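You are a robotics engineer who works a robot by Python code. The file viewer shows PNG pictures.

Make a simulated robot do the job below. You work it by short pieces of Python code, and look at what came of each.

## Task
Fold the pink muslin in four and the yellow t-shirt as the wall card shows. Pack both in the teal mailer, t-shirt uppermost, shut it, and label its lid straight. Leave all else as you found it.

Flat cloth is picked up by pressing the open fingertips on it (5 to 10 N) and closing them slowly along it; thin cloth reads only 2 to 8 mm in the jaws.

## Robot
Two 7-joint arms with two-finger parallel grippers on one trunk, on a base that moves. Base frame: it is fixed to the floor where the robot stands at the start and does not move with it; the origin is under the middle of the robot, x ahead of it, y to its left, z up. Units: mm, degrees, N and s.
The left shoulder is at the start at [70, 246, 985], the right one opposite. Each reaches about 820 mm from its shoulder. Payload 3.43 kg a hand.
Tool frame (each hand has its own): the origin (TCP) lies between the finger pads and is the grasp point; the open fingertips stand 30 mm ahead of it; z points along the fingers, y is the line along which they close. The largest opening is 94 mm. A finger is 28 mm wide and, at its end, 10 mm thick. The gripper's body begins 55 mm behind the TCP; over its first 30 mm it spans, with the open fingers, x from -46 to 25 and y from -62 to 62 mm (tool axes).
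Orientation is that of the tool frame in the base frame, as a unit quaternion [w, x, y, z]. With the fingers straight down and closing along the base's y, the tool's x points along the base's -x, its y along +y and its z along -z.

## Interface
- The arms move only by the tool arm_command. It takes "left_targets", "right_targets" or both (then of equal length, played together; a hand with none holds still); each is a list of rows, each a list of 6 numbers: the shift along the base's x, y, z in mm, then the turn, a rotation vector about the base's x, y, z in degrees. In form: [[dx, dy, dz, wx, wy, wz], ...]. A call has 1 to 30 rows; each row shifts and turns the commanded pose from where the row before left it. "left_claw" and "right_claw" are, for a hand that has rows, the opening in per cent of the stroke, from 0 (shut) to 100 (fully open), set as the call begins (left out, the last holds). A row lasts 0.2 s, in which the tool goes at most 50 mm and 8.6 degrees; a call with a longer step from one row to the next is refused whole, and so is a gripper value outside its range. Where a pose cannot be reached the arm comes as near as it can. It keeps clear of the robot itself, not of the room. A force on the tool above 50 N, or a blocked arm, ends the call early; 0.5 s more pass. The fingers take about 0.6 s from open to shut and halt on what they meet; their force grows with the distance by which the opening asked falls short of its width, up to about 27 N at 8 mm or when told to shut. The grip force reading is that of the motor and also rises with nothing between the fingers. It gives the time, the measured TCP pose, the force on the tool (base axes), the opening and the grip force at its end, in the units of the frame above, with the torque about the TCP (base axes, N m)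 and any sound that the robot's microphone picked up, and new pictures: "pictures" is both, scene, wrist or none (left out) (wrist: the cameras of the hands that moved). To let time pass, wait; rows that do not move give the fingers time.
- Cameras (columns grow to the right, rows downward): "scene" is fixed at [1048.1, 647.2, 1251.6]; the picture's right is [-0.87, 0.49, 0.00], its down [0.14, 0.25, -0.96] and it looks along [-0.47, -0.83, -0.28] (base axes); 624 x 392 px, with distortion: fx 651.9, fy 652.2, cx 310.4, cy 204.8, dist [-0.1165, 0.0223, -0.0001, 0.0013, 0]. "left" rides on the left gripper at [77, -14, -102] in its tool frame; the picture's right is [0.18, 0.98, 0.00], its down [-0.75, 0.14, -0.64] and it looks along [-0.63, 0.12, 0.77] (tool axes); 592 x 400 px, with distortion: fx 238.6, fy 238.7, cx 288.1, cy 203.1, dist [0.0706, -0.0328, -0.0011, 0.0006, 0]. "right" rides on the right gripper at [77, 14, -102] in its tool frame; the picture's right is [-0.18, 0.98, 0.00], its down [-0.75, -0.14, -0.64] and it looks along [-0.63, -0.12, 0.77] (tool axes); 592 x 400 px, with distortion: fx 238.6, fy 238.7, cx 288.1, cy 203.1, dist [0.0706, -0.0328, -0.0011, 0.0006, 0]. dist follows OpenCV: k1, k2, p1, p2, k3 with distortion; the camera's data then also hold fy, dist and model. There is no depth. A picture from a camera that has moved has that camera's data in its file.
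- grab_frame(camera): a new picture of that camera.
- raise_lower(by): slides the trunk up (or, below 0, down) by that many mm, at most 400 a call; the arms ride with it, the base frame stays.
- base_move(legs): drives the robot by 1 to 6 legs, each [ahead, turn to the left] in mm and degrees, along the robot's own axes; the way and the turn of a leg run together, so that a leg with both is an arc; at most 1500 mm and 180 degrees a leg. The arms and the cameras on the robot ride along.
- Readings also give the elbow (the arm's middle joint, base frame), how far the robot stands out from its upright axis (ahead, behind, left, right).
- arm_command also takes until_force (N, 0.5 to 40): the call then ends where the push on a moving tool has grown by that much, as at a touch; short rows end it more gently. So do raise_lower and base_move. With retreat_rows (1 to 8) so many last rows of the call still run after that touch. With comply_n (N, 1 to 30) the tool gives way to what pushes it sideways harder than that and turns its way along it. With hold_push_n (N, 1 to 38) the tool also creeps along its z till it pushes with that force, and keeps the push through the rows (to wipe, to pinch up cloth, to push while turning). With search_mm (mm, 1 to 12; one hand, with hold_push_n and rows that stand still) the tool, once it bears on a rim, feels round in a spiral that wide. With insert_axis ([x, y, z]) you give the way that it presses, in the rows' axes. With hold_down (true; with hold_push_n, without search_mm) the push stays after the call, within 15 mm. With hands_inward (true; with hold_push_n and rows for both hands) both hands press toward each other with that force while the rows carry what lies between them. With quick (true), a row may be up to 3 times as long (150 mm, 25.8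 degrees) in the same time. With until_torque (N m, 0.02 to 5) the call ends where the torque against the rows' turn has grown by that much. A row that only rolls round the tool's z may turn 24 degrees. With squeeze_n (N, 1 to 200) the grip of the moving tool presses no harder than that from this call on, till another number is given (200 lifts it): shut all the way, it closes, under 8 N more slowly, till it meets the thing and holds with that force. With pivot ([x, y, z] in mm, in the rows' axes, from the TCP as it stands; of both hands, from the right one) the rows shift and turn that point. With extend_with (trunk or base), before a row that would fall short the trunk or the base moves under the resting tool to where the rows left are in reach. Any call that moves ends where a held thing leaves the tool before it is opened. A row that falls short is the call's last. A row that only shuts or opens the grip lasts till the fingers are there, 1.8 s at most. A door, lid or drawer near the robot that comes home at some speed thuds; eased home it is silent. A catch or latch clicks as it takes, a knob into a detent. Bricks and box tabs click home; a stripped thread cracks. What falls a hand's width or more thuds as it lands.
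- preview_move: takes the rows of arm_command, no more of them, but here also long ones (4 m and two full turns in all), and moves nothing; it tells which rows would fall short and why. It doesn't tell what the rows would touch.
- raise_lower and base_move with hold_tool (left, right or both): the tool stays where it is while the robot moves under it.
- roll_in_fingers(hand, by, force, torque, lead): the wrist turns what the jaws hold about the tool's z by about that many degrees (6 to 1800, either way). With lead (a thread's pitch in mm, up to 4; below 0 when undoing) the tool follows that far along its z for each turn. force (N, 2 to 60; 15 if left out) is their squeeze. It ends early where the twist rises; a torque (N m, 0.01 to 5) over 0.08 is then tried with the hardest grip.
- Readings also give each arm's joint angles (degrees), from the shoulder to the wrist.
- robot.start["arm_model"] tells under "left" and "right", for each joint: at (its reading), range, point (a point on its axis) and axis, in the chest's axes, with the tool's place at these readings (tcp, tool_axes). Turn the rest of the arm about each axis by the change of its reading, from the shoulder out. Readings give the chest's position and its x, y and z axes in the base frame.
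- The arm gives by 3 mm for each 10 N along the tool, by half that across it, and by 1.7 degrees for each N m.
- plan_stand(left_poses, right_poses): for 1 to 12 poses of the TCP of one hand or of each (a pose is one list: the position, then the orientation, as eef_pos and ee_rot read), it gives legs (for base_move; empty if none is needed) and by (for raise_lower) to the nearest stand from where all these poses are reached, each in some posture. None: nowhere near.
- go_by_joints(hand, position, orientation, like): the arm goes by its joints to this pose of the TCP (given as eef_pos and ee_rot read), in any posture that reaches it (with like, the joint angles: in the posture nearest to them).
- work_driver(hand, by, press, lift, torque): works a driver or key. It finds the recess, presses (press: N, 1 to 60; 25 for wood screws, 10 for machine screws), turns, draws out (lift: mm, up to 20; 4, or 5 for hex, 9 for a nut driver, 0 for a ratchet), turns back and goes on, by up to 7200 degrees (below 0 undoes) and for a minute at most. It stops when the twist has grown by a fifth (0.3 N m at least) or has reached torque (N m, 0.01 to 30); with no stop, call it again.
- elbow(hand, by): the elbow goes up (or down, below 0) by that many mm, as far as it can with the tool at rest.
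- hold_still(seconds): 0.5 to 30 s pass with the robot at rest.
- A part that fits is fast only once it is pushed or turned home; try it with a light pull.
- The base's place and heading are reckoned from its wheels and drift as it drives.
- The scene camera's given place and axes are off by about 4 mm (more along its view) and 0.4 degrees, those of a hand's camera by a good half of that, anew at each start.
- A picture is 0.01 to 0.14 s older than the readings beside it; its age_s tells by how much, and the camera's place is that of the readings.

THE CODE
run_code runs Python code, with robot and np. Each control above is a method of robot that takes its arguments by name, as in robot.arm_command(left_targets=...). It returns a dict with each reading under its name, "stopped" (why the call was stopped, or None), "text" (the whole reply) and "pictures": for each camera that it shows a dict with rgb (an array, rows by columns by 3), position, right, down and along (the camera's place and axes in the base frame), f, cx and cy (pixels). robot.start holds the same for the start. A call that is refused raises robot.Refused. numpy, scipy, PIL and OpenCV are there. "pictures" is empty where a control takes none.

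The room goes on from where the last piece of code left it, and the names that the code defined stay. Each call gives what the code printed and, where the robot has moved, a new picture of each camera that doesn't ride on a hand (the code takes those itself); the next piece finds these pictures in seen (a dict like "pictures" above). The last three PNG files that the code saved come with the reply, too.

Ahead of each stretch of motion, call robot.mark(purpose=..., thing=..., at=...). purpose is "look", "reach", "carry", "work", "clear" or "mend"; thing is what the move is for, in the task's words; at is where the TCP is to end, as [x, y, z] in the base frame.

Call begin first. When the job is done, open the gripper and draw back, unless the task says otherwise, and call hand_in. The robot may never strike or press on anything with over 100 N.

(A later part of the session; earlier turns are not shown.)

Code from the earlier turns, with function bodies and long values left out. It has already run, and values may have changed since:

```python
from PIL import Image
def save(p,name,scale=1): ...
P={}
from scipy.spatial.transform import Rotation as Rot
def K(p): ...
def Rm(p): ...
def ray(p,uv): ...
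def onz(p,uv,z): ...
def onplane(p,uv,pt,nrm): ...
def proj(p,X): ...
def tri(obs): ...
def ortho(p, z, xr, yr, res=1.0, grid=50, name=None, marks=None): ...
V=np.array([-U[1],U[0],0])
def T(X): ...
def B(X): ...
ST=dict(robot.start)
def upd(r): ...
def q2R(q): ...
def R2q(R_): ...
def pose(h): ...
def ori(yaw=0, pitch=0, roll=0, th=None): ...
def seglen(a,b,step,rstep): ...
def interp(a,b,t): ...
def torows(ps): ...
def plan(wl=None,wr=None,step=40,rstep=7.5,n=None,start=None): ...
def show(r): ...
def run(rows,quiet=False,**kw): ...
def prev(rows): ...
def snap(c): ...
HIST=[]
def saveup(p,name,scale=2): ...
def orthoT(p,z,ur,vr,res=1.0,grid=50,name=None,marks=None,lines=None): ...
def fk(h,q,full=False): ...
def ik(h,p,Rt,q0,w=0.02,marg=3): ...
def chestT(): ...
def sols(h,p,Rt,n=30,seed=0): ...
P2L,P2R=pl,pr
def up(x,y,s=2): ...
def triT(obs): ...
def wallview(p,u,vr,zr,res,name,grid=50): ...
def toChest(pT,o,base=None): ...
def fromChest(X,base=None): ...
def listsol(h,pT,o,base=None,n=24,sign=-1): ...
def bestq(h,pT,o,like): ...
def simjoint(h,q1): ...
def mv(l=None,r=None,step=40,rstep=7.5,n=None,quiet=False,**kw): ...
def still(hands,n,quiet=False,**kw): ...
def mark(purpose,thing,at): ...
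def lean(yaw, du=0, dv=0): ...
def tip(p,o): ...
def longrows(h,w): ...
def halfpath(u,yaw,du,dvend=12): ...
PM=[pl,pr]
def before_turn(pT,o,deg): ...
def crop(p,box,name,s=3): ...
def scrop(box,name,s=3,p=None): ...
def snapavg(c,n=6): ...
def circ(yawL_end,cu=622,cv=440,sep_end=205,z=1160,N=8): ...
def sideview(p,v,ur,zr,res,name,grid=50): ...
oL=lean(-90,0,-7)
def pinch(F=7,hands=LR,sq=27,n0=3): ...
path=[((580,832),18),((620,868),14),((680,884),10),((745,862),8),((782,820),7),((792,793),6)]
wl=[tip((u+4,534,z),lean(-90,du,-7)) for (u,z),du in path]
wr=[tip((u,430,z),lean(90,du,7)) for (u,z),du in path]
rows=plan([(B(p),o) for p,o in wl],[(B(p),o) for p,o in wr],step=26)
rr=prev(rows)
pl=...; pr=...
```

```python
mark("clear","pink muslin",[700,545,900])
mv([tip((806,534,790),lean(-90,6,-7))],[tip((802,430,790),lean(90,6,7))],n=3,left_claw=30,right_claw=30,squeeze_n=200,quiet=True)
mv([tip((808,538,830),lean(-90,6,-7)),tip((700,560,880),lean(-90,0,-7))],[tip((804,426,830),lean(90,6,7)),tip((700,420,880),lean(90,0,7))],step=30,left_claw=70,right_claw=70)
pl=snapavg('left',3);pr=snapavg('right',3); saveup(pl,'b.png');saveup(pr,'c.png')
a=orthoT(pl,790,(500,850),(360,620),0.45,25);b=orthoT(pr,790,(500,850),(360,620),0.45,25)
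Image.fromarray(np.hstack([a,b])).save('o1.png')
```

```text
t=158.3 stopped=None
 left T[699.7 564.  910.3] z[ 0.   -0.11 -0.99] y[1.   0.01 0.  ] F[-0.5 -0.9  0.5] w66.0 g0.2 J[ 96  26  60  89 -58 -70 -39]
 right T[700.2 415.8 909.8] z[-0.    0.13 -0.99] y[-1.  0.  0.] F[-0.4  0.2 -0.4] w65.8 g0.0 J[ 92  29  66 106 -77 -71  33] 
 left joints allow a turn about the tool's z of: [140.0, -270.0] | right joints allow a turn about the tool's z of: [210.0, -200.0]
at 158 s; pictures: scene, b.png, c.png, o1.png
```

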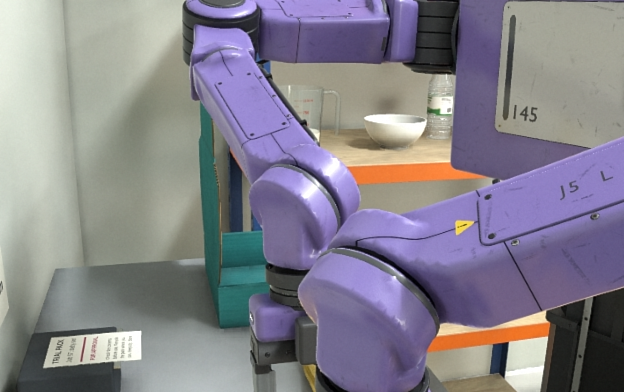

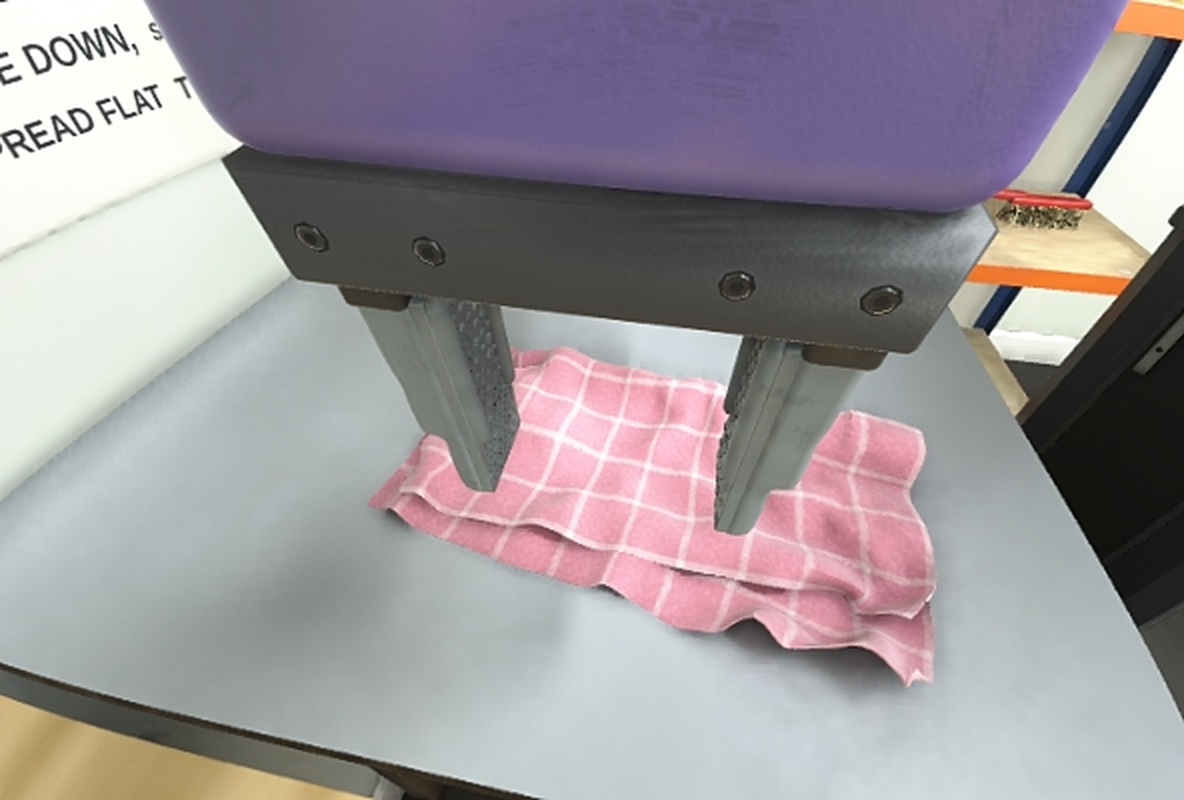

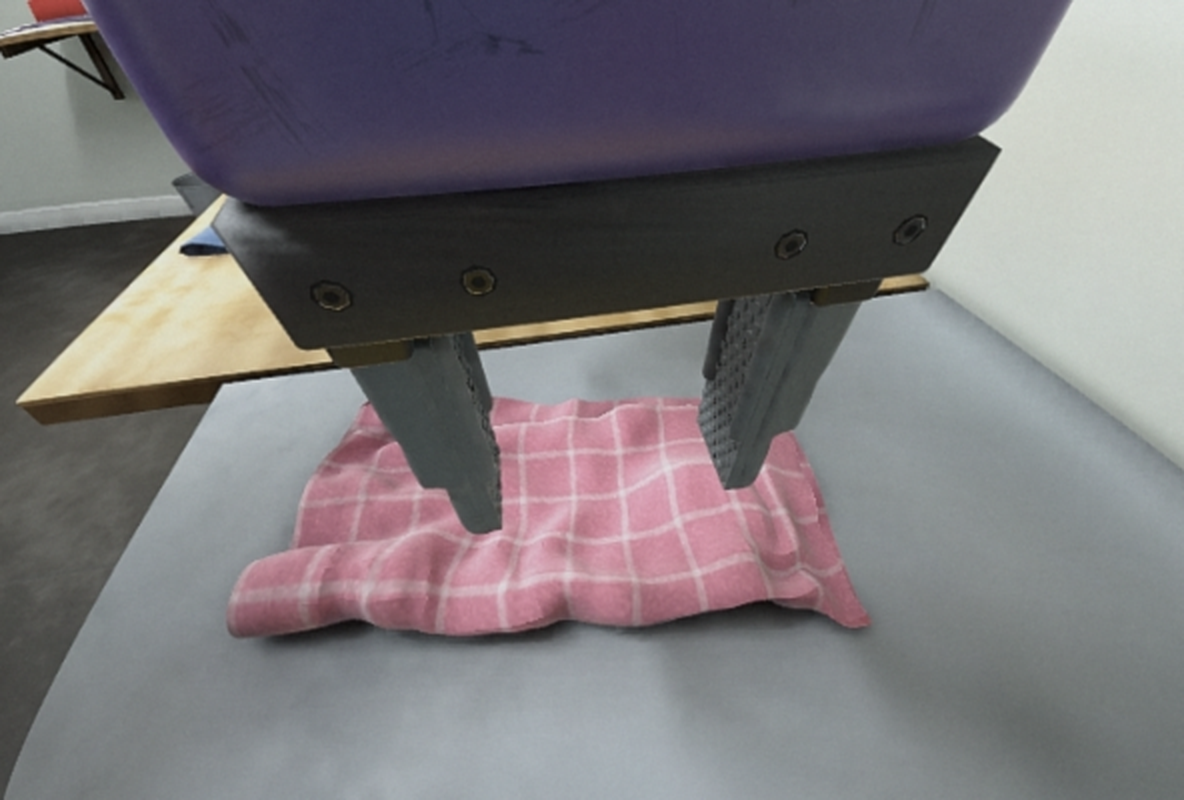

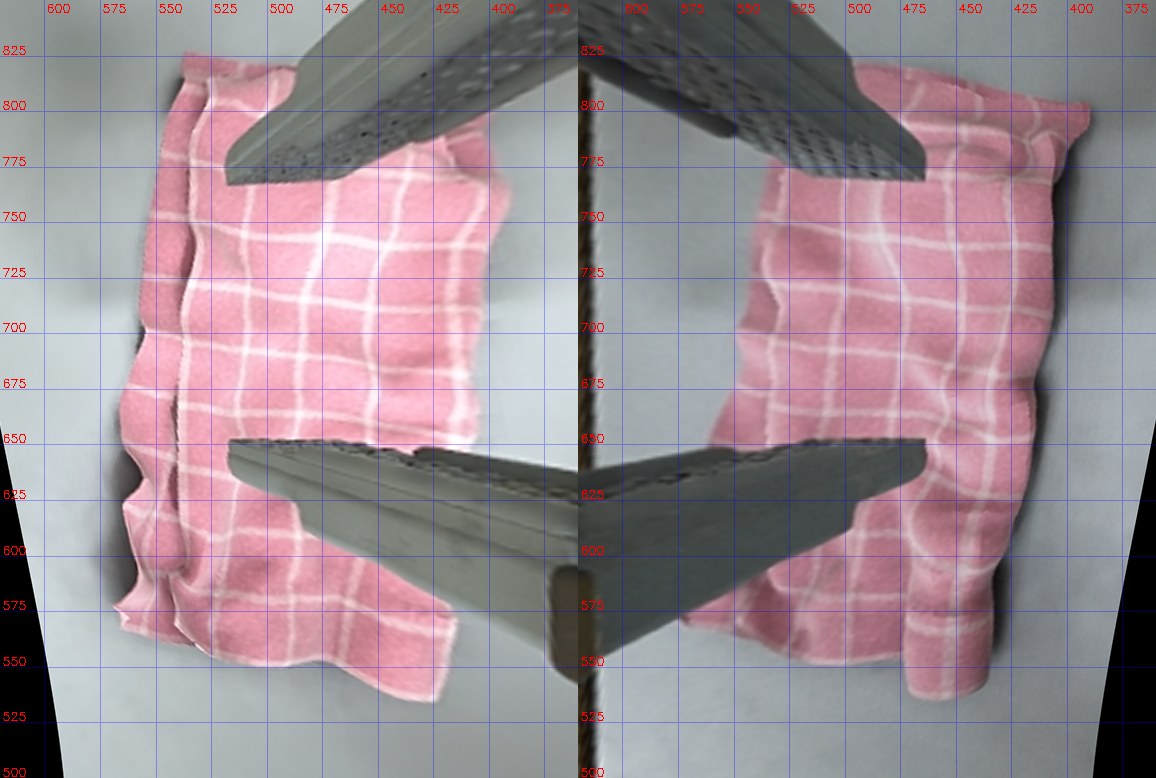

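```python
oL=lean(-97,0,-6); oR=lean(83,0,6)
mark("reach","pink muslin, middle of the strip",[693,541,813])
mv([tip((693,540,830),oL),tip((693,538,786),oL)],[tip((681,434,830),oR),tip((681,436,786),oR)],step=20,left_claw=39,right_claw=39,quiet=True)
pl=snap('left');pr=snap('right'); saveup(pl,'a.png')
pinch(8)
pl=snap('left');pr=snap('right'); saveup(pl,'b.png');saveup(pr,'c.png')
```

```text
t=167.1 stopped=None
 left T[692.9 540.2 813.1] z[-0.   -0.1  -0.99] y[ 0.99 -0.12  0.01] F[-0.9 -0.6  9. ] w2.7 g26.9 J[ 85  18  57  80 -66 -61 -47]
 right T[679.7 434.6 812.5] z[ 0.    0.11 -0.99] y[-0.99  0.12  0.01] F[-0.4 -0.8  7.8] w2.0 g14.7 J[ 82  19  61  93 -86 -63  40] 
 left joints allow a turn about the tool's z of: [130.0, -280.0] | right joints allow a turn about the tool's z of: [130.0, -210.0]
at 167 s; pictures: scene, a.png, b.png, c.png
```

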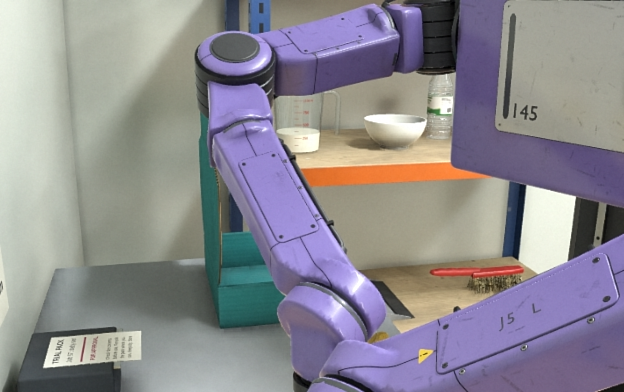

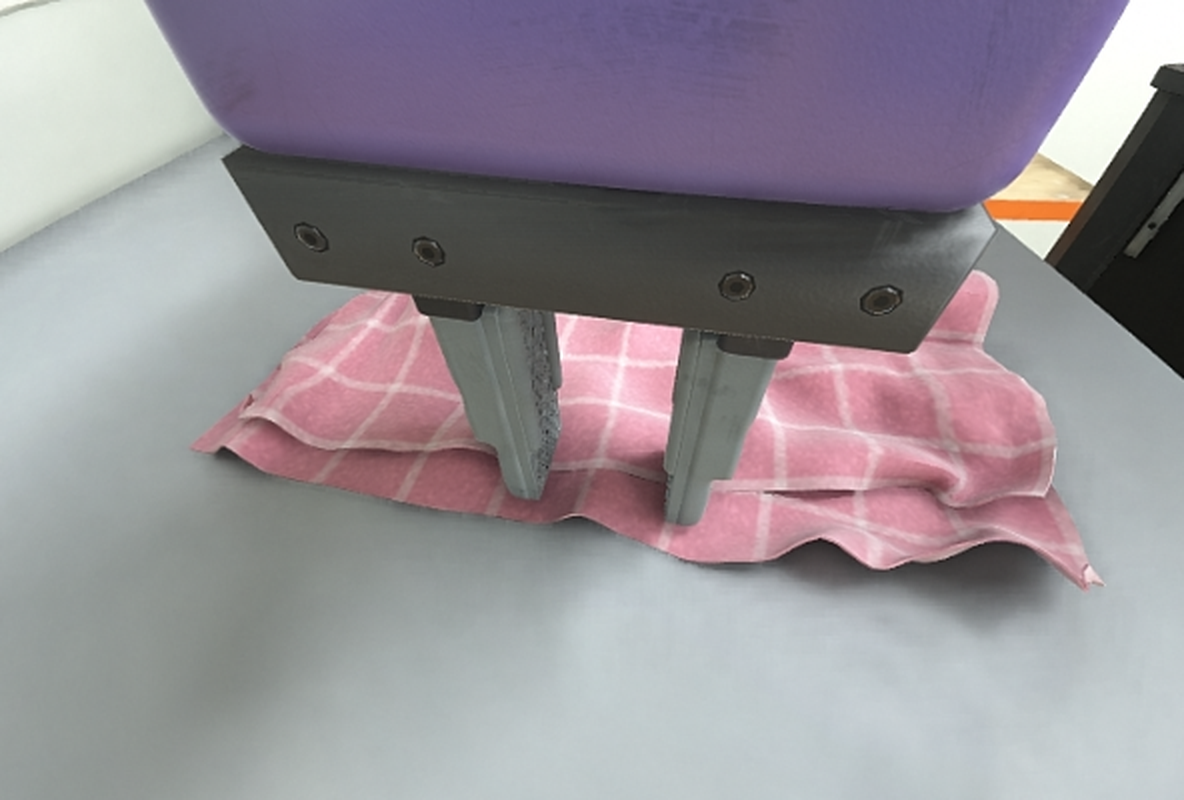

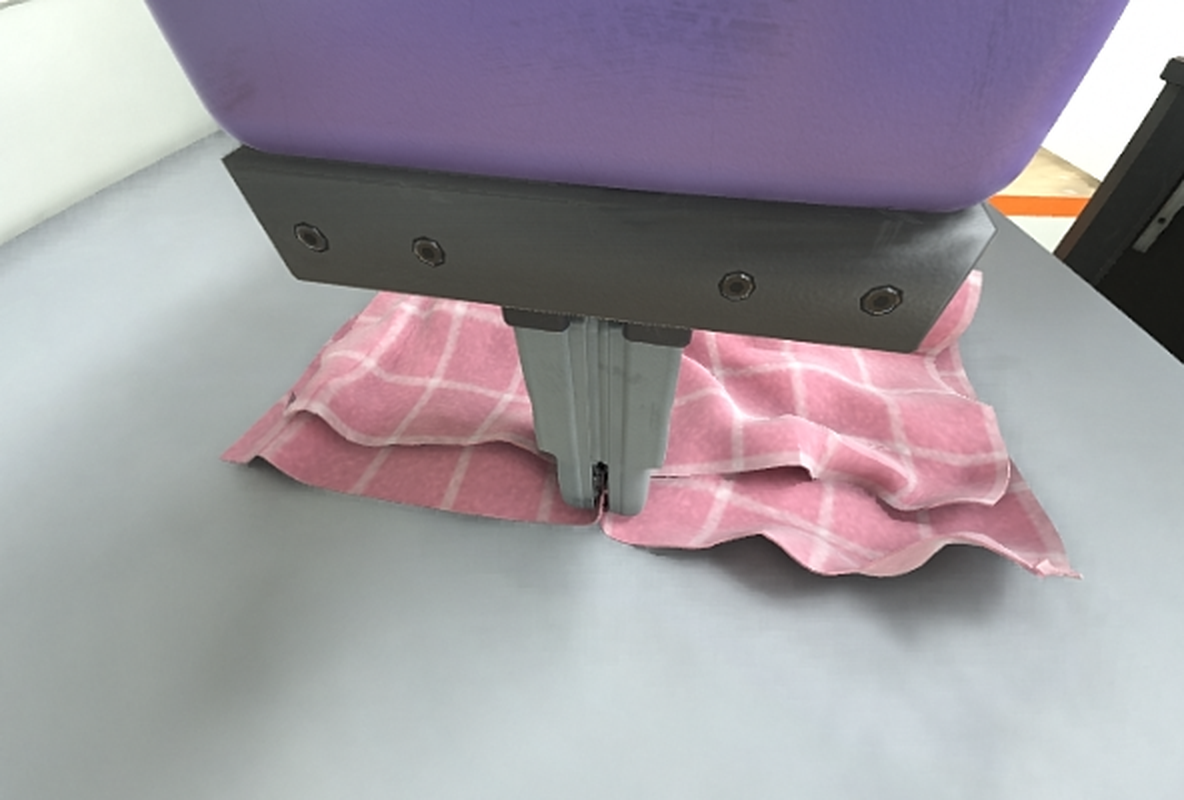

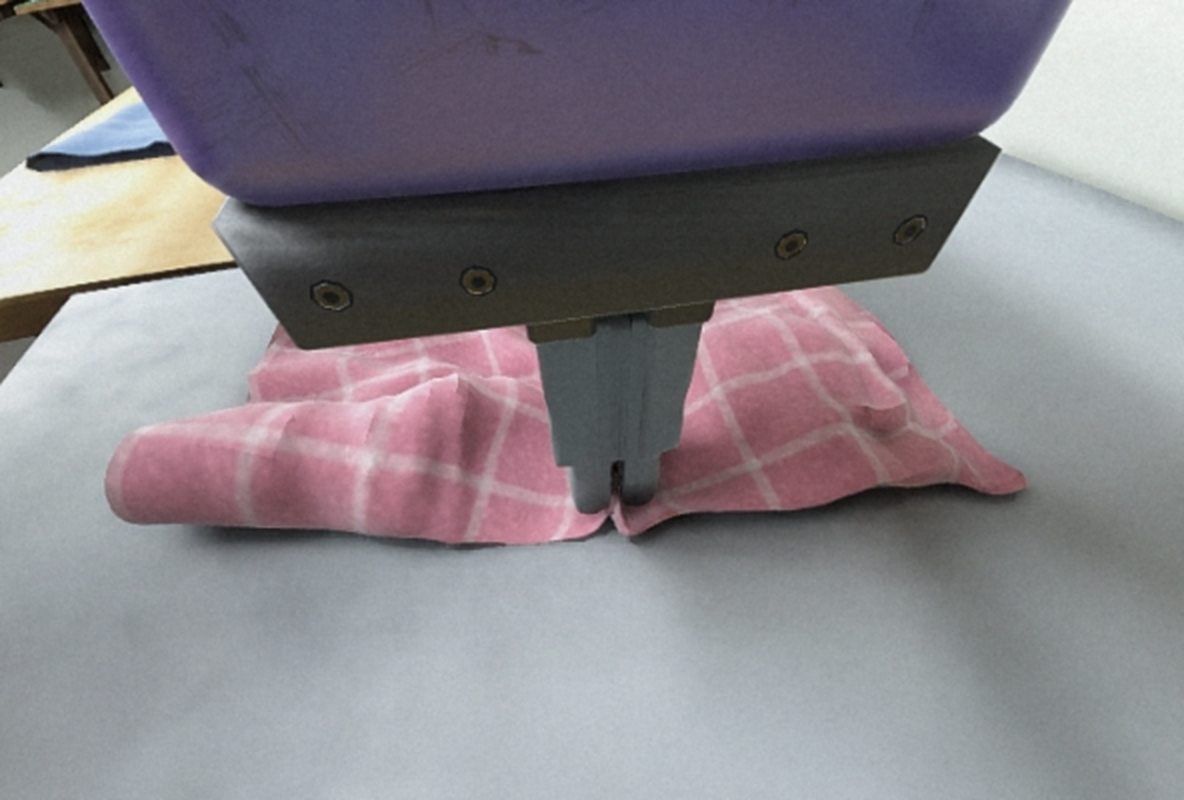

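```python
def pair(c,z,rot=0,sep=103,du=0,dv=6):
    Rz=Rot.from_euler('z',rot,degrees=True); d=Rz.apply([0,sep/2,0]); c=np.array([c[0],c[1],z],float)
    return tip(c+d,Rz*lean(-90,du,-dv)),tip(c-d,Rz*lean(90,du,dv))
W=[pair((686,487),860,-7),pair((675,478),930,0),pair((615,425),1000,40)]
rows=plan([(B(w[0][0]),w[0][1]) for w in W],[(B(w[1][0]),w[1][1]) for w in W],step=28)
rr=prev(rows)
if 'every row' in rr['text']:
    mark("carry","pink muslin",W[-1][0][0])
    run(rows,squeeze_n=200)
    pl=snap('left');pr=snap('right'); saveup(pl,'b.png');saveup(pr,'c.png'); scrop((250,150,600,392),'a.png',3)
```

```text
every row is in reach
t=169.9 stopped=None
 left T[ 580.4  466.9 1026.4] z[ 0.07 -0.08 -0.99] y[0.77 0.64 0.  ] F[-0.1 -1.3  0.1] w2.7 g25.9 J[127  27  54 127 -56 -61  26]
 right T[ 650.6  383.  1026.6] z[-0.07  0.08 -0.99] y[-0.76 -0.64  0.  ] F[-1.7  1.1 -0.7] w2.0 g14.7 J[103  37  74 120 -57 -86   2] 
 left joints allow a turn about the tool's z of: [220.0, -220.0] | right joints allow a turn about the tool's z of: [250.0, -210.0]
at 171 s; pictures: scene, b.png, c.png, a.png
```

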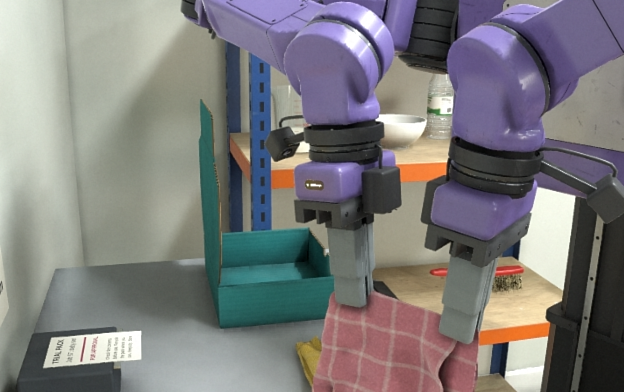

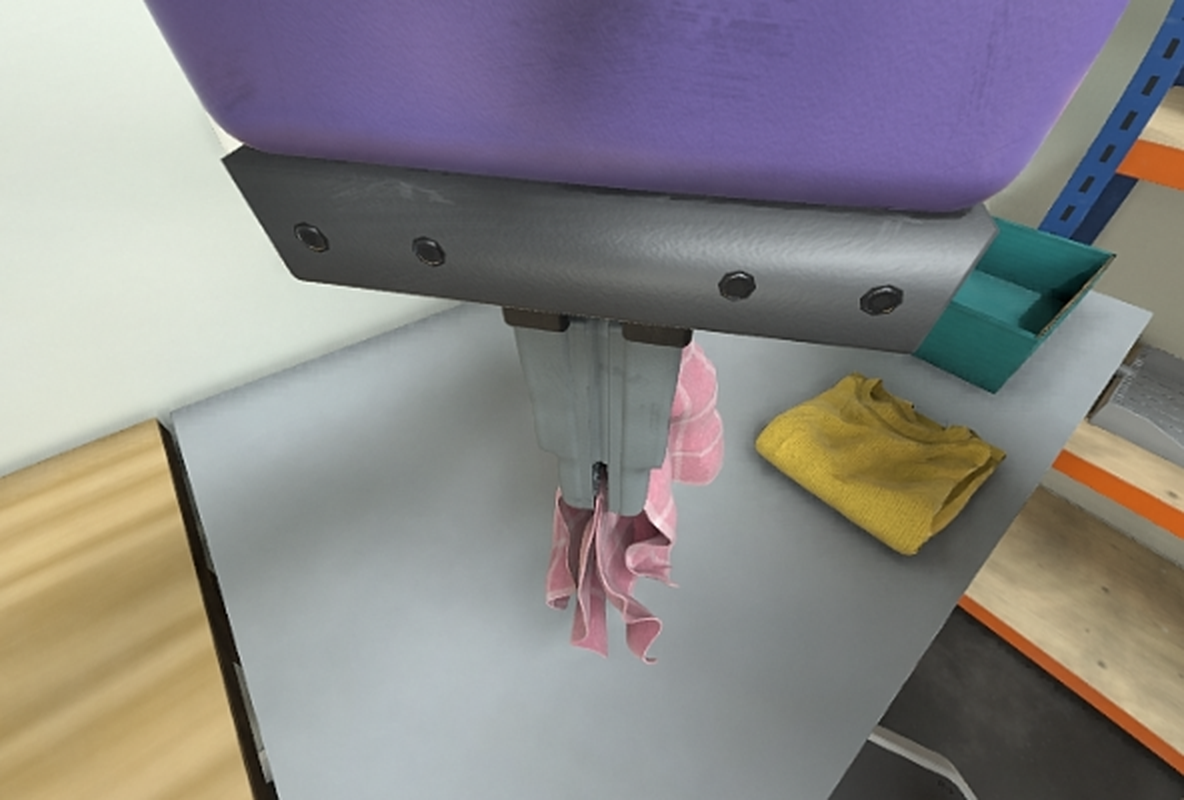

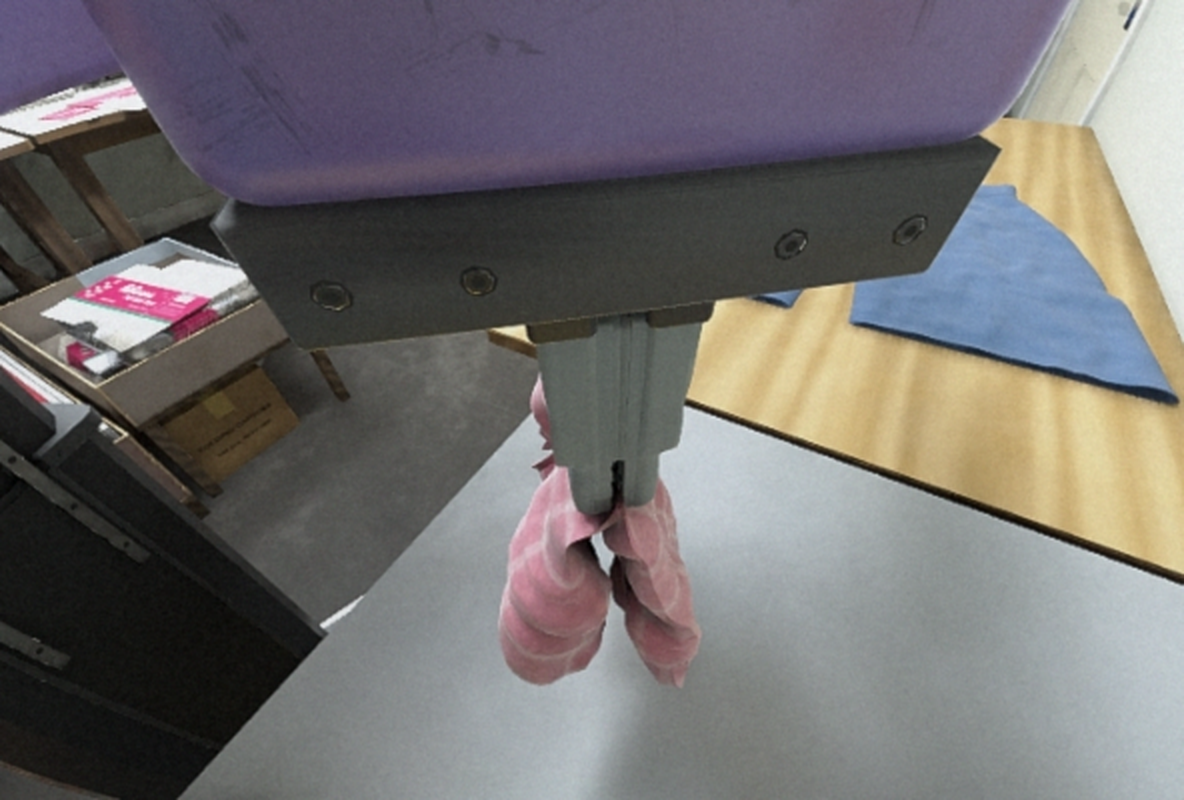

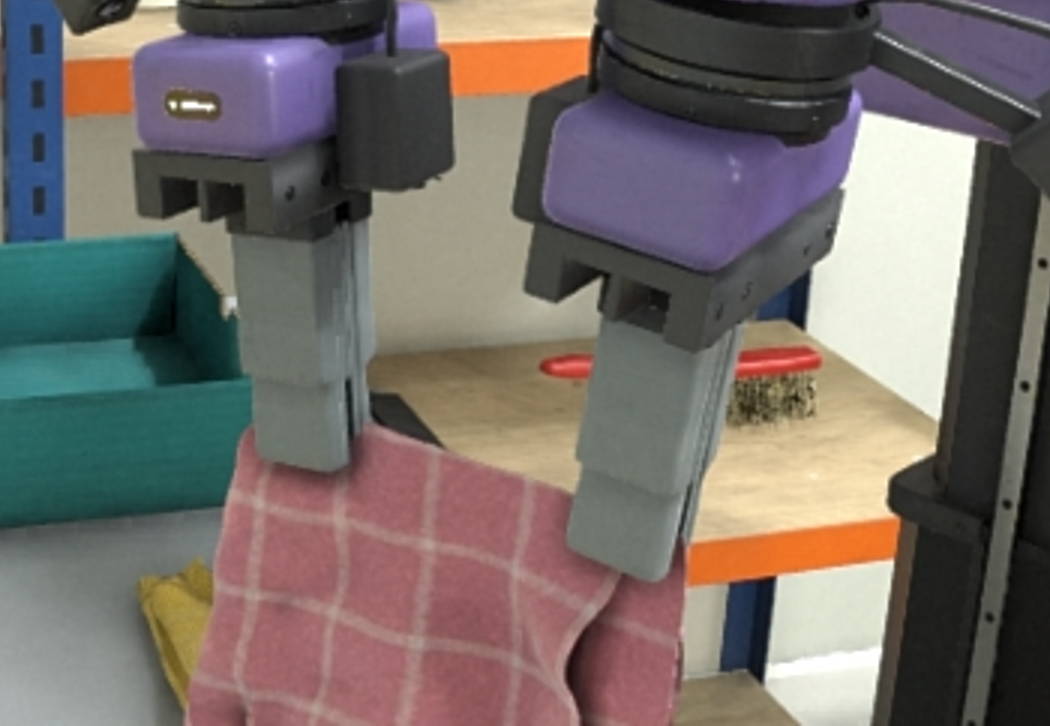

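```python
ps=HIST[-1][2] if HIST[-1][0]=='scene' else snap('scene')
S0=P['scene']
for q in [(275,170),(275,187),(480,163),(420,338),(420,352),(585,320),(260,0)]:
    print(q,T(onplane(S0,q,B([0,-385,0]),V)))
print('post',T(onplane(P2R,up(1184,120),B([0,-385,0]),V)),T(onplane(P2R,up(790,600),B([0,-385,0]),V)),T(onz(P2R,up(905,800),930)),T(onz(P2R,up(818,590),930)))
print('jug',T(onz(P2R,up(1086,640),960)), 'elbows',T(ST['left_elbow']),T(ST['right_elbow']))
print(T(onplane(PM[1] if 0 else S0,(443,54),B([0,-560,0]),V)),T(onplane(S0,(300,87),B([0,-528,0]),V)))
```

```text
(275, 170) [ 593.3 -385.   939.7]
(275, 187) [ 593.8 -385.   903.3]
(480, 163) [ 125.  -385.   930.5]
(420, 338) [ 248.1 -385.   508.5]
(420, 352) [ 245.8 -385.   470.3]
(585, 320) [-216.2 -385.   496.8]
(260, 0) [ 618.5 -385.  1280. ]
post [ 628.9 -385.  1245.8] [ 619.  -385.   836.6] [ 483. -363.  930.] [ 600.7 -369.9  930. ]
jug [ 534.2 -507.7  960. ] elbows [ 390.2  716.7 1381. ] [ 731.8   45.9 1283. ]
[ 148.4 -560.  1161.5] [ 507.7 -528.  1093.5]
at 171 s; pictures: none, as the robot has not moved
```

```python
r=upd(robot.raise_lower(by=-85,hold_tool='both')); show(r)
r=upd(robot.base_move(legs=[[-200,44],[115,-84]])); show(r); print(T(r['chest position']),r['robot x, y, heading'],'elbow',T(r['right_elbow']))
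pl=snapavg('left',3);pr=snapavg('right',3); saveup(pl,'b.png');saveup(pr,'c.png')
orthoT(pl,850,(480,800),(-340,60),0.45,25,'o1.png');
```

```text
t=174.8 stopped=None
 left T[ 579.9  467.3 1026.8] z[ 0.07 -0.09 -0.99] y[ 0.77  0.64 -0.  ] F[ 0.3 -2.3  0.3] w2.7 g26.3 J[135  31  61 126 -39 -72  23]
 right T[ 650.4  383.  1026.9] z[-0.07  0.08 -0.99] y[-0.77 -0.64  0.  ] F[-2.   1.9 -0.7] w2.0 g14.0 J[112  38  80 119 -42 -95   3] 
t=180.9 stopped=None
 left T[ 598.3  142.6 1025.9] z[ 0.   -0.11 -0.99] y[ 1.    0.02 -0.  ] F[-1.  -1.2  0.5] w2.7 g26.4 J[135  31  61 126 -39 -72  23]
 right T[ 600.7   32.3 1026.8] z[-0.01  0.1  -0.99] y[-1.   -0.02  0.  ] F[-0.5  2.  -0.6] w2.0 g14.5 J[112  38  80 119 -42 -95   3] 
[ 238.1  177.1 1151.3] [277.3, 104.2, -29.1] elbow [ 439.6 -280.5 1239. ]
at 181 s; pictures: scene, b.png, c.png, o1.png
```

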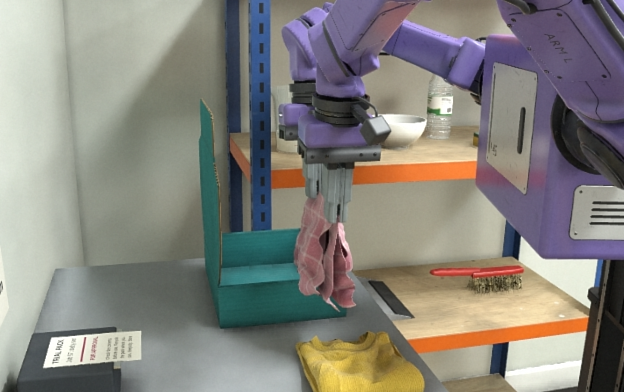

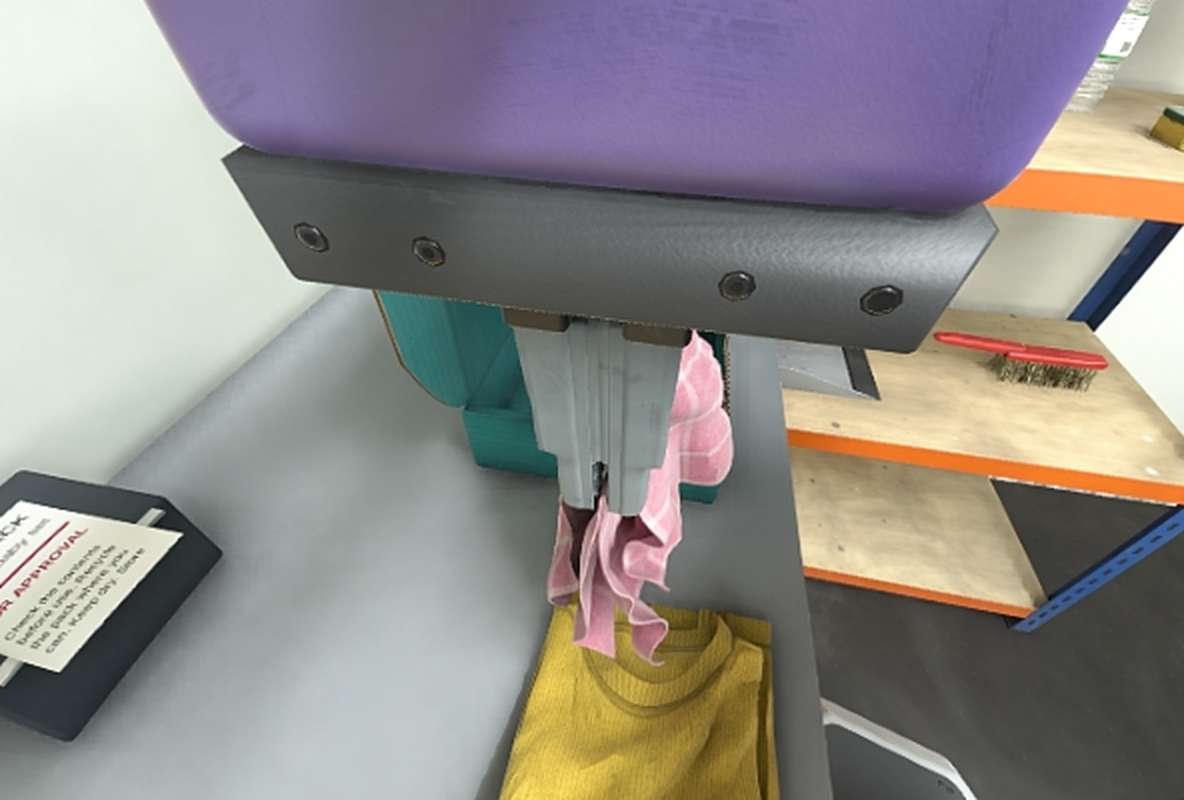

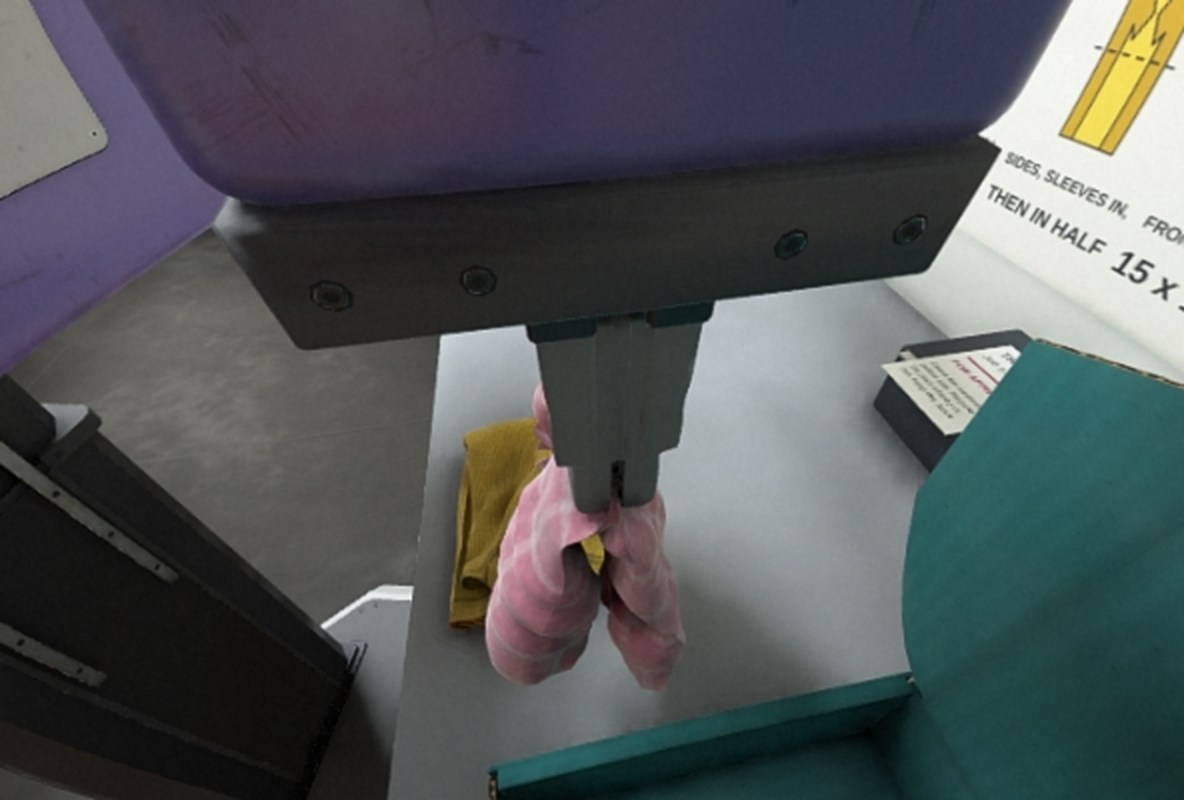

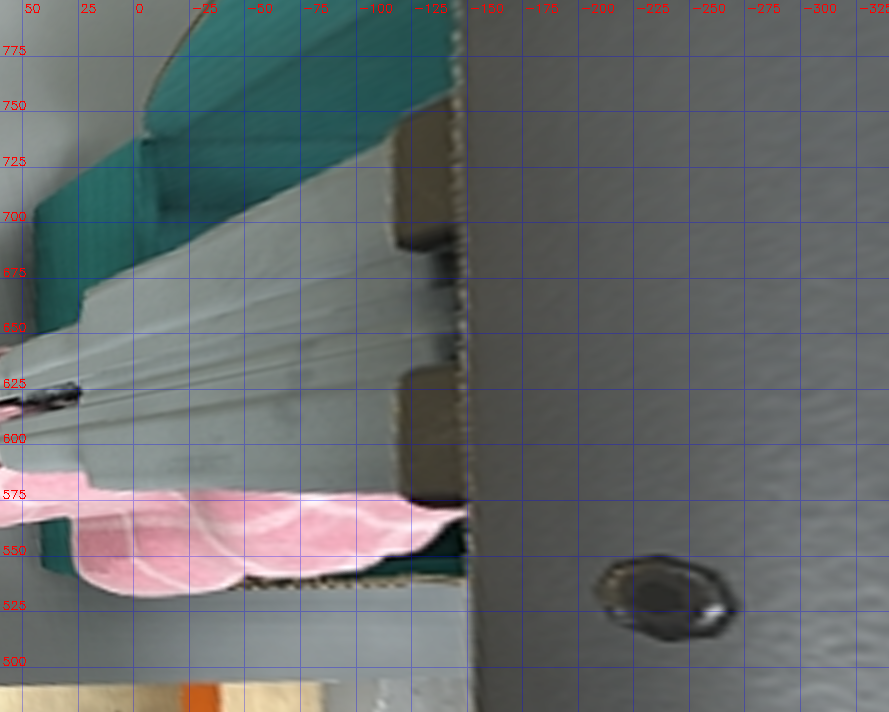

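```python
print('BL top',triT([(pl,up(463,411)),(pr,up(912,676))]))
print('FL top',T(onz(pr,up(490,769),850)),'BL top',T(onz(pr,up(912,676),850)),'bottoms',T(onz(pl,up(477,464),780)),T(onz(pl,up(716,502),780)))
print('table edge',T(onz(pl,up(780,370),780)),T(onz(pl,up(829,795),780)),T(onz(pr,up(440,340),780)),T(onz(pr,up(390,795),780)))
print('wing tip',triT([(pr,up(1036,340)),(S0,(219,183))]))
VC=-140
path=[((620,60),1000,0),((640,-40),1000,6),((675,VC),985,18),((700,VC),925,25),((682,VC),900,24),((648,VC),882,20),((615,VC),852,14),((592,VC),818,8),((581,VC),798,5)]
W=[pair(c,z,0,100,du) for c,z,du in path[1:]]
rows=plan([(B(w[0][0]),w[0][1]) for w in W],[(B(w[1][0]),w[1][1]) for w in W],step=26); print(len(rows['left_targets']))
rr=prev(rows)
```

```text
BL top (array([739.5,  -3.4, 849. ]), [1.7, 1.7])
FL top [537.5  -6.2 850. ] BL top [740.9  -3.4 850. ] bottoms [738.8  -4.6 780. ] [531.5 -10.2 780. ]
table edge [ 469.9 -194.8  780. ] [466.3 162.  780. ] [462.4 411.7 780. ] [471.5   4.9 780. ]
wing tip (array([ 744.9,   44. , 1023.8]), [6.6, 6.6])
19
every row is in reach
at 181 s; pictures: scene
```

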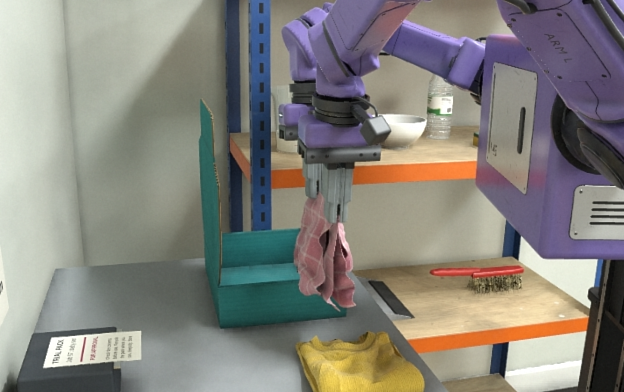

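```python
VC=-137
def gopair(path,rot=0,sep=100,dv=6,step=26,**kw):
    W=[pair(c,z,rot,sep,du,dv) for c,z,du in path]
    rows=plan([(B(w[0][0]),w[0][1]) for w in W],[(B(w[1][0]),w[1][1]) for w in W],step=step)
    rr=robot.preview_move(**rows)
    if 'every row' not in rr['text']: print(rr['text']); return None
    return run(rows,**kw)
mark("carry","pink muslin",[581,VC+50,828])
gopair([((635,-40),1000,6),((672,VC),988,18),((698,VC),922,25)],step=32)
print(T(ST['right_elbow']))
pl=snap('left');pr=snap('right'); saveup(pl,'b.png');saveup(pr,'c.png'); scrop((170,150,400,340),'a.png',4.5);
```

```text
t=183.8 stopped=None
 left T[684.9 -84.2 949.2] z[ 0.42 -0.1  -0.9 ] y[0.91 0.02 0.42] F[-0.9  0.6  0.6] w2.7 g26.3 J[118 -17  58  77 -61 -69  32]
 right T[ 684.5 -191.3  949. ] z[ 0.42  0.1  -0.9 ] y[-0.91  0.02 -0.42] F[-1.4 -0.5 -1.7] w2.0 g14.4 J[ 96  71  78 117 -81 -70 -35] 
 left joints allow a turn about the tool's z of: [210.0, -30.0] | right joints allow a turn about the tool's z of: [200.0, -130.0]
[ 308.5 -363.9 1158. ]
at 185 s; pictures: scene, b.png, c.png, a.png
```

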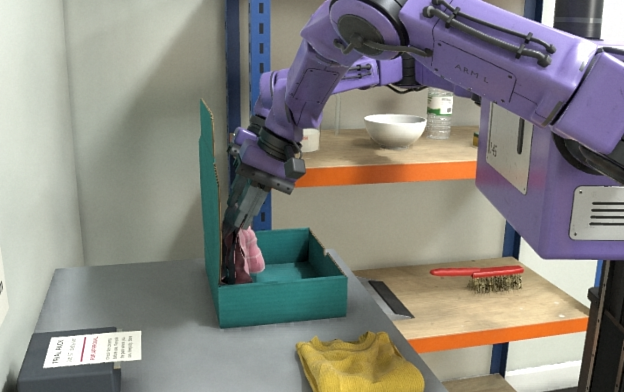

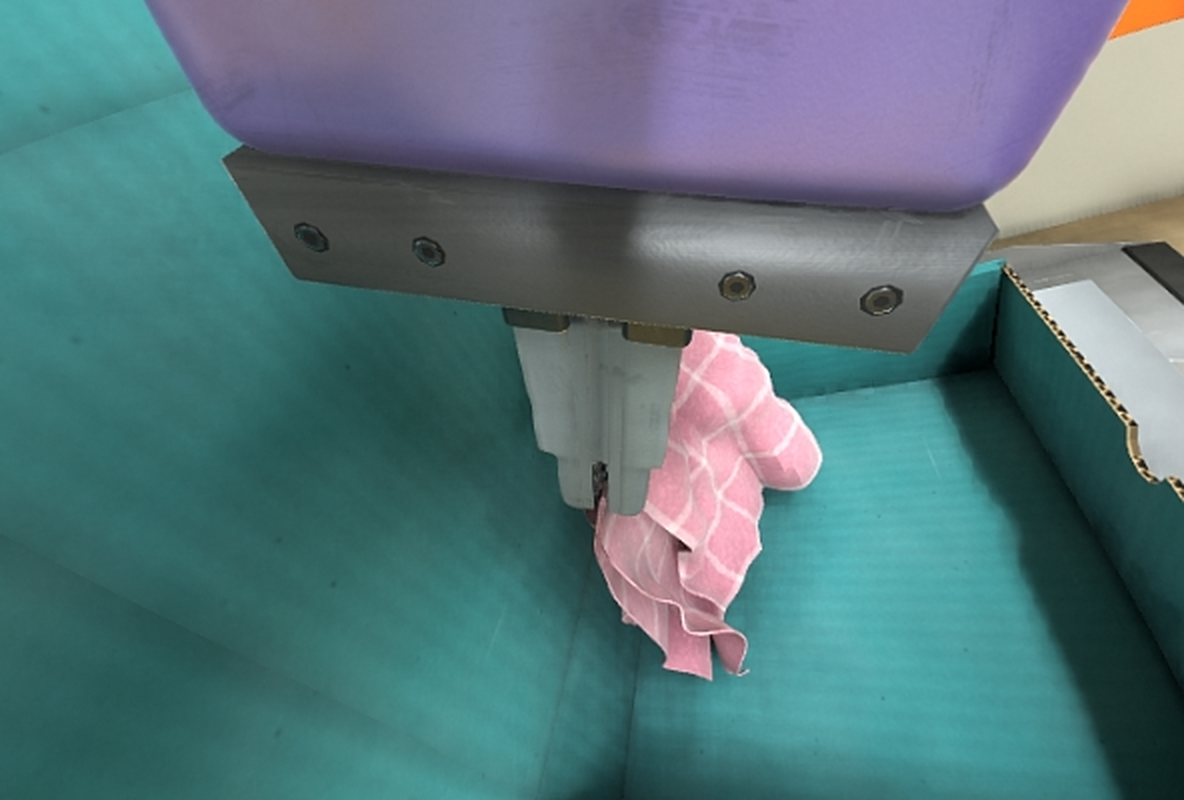

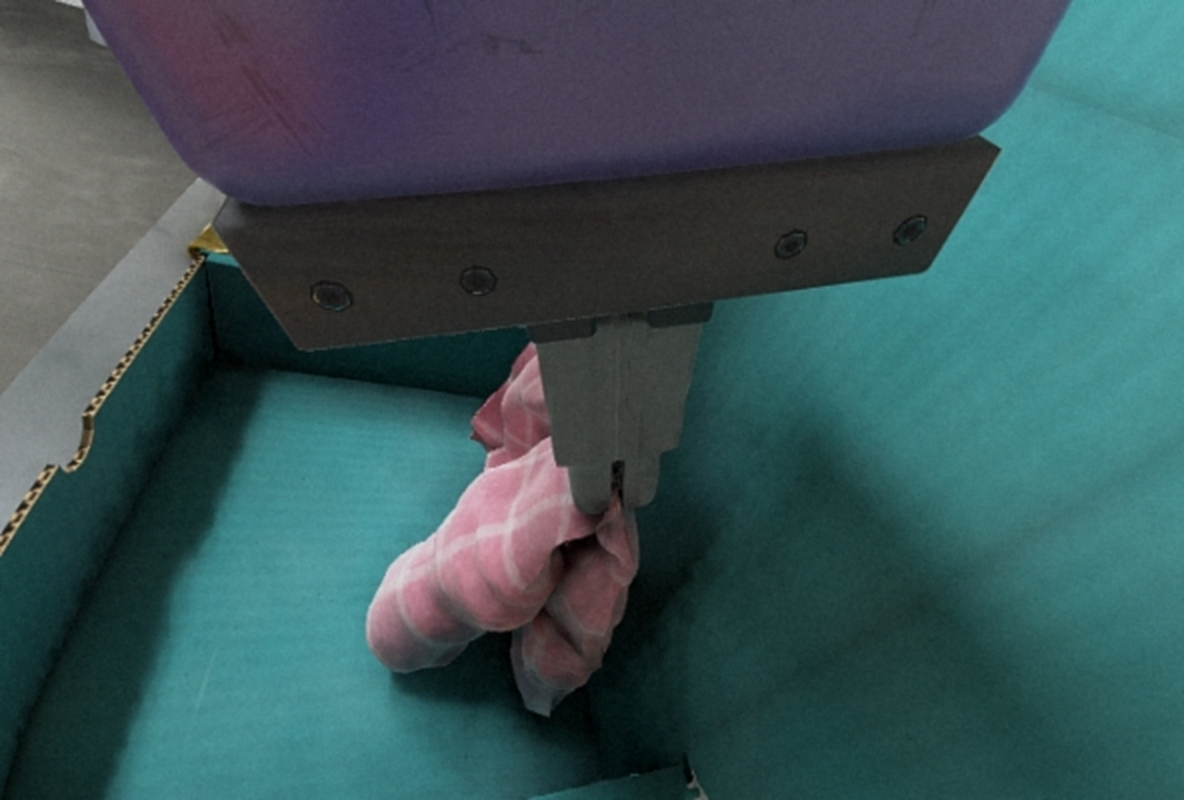

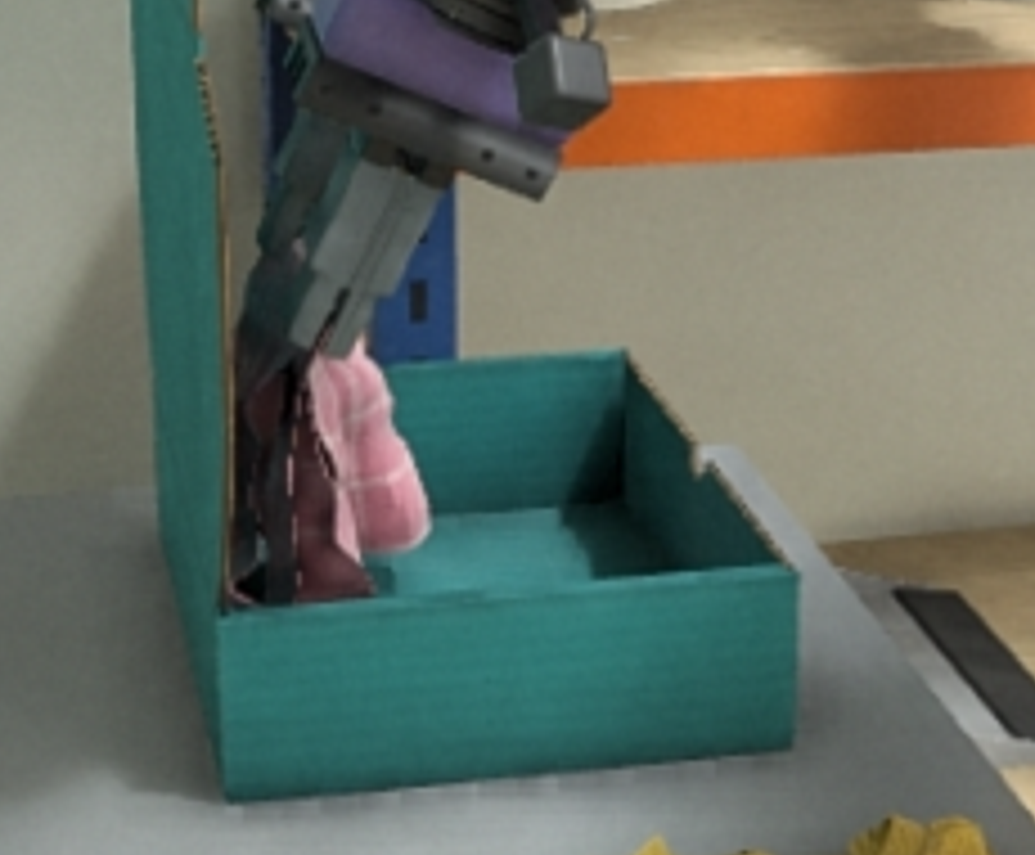

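```python
r=gopair([((712,VC),918,40),((718,VC),903,50)],step=14)
if r:
    print(T(ST['right_elbow']))
    pl=snap('left');pr=snap('right'); saveup(pl,'b.png');saveup(pr,'c.png'); scrop((170,150,400,340),'a.png',4.5);
```

```text
t=188.6 stopped=None
 left T[695.1 -83.8 922.6] z[ 0.77 -0.1  -0.64] y[0.64 0.04 0.77] F[-2.   0.8  0.9] w2.7 g26.4 J[  88  -12   74   81 -106 -105   58]
 right T[ 695.3 -188.9  922.4] z[ 0.76  0.09 -0.64] y[-0.64  0.04 -0.76] F[-1.8 -1.9 -2.5] w2.0 g14.6 J[  85   78   76  125 -131  -41  -19] 
 left joints allow a turn about the tool's z of: [230.0, -140.0] | right joints allow a turn about the tool's z of: [190.0, -200.0]
[ 271.3 -368.4 1136. ]
at 189 s; pictures: scene, b.png, c.png, a.png
```

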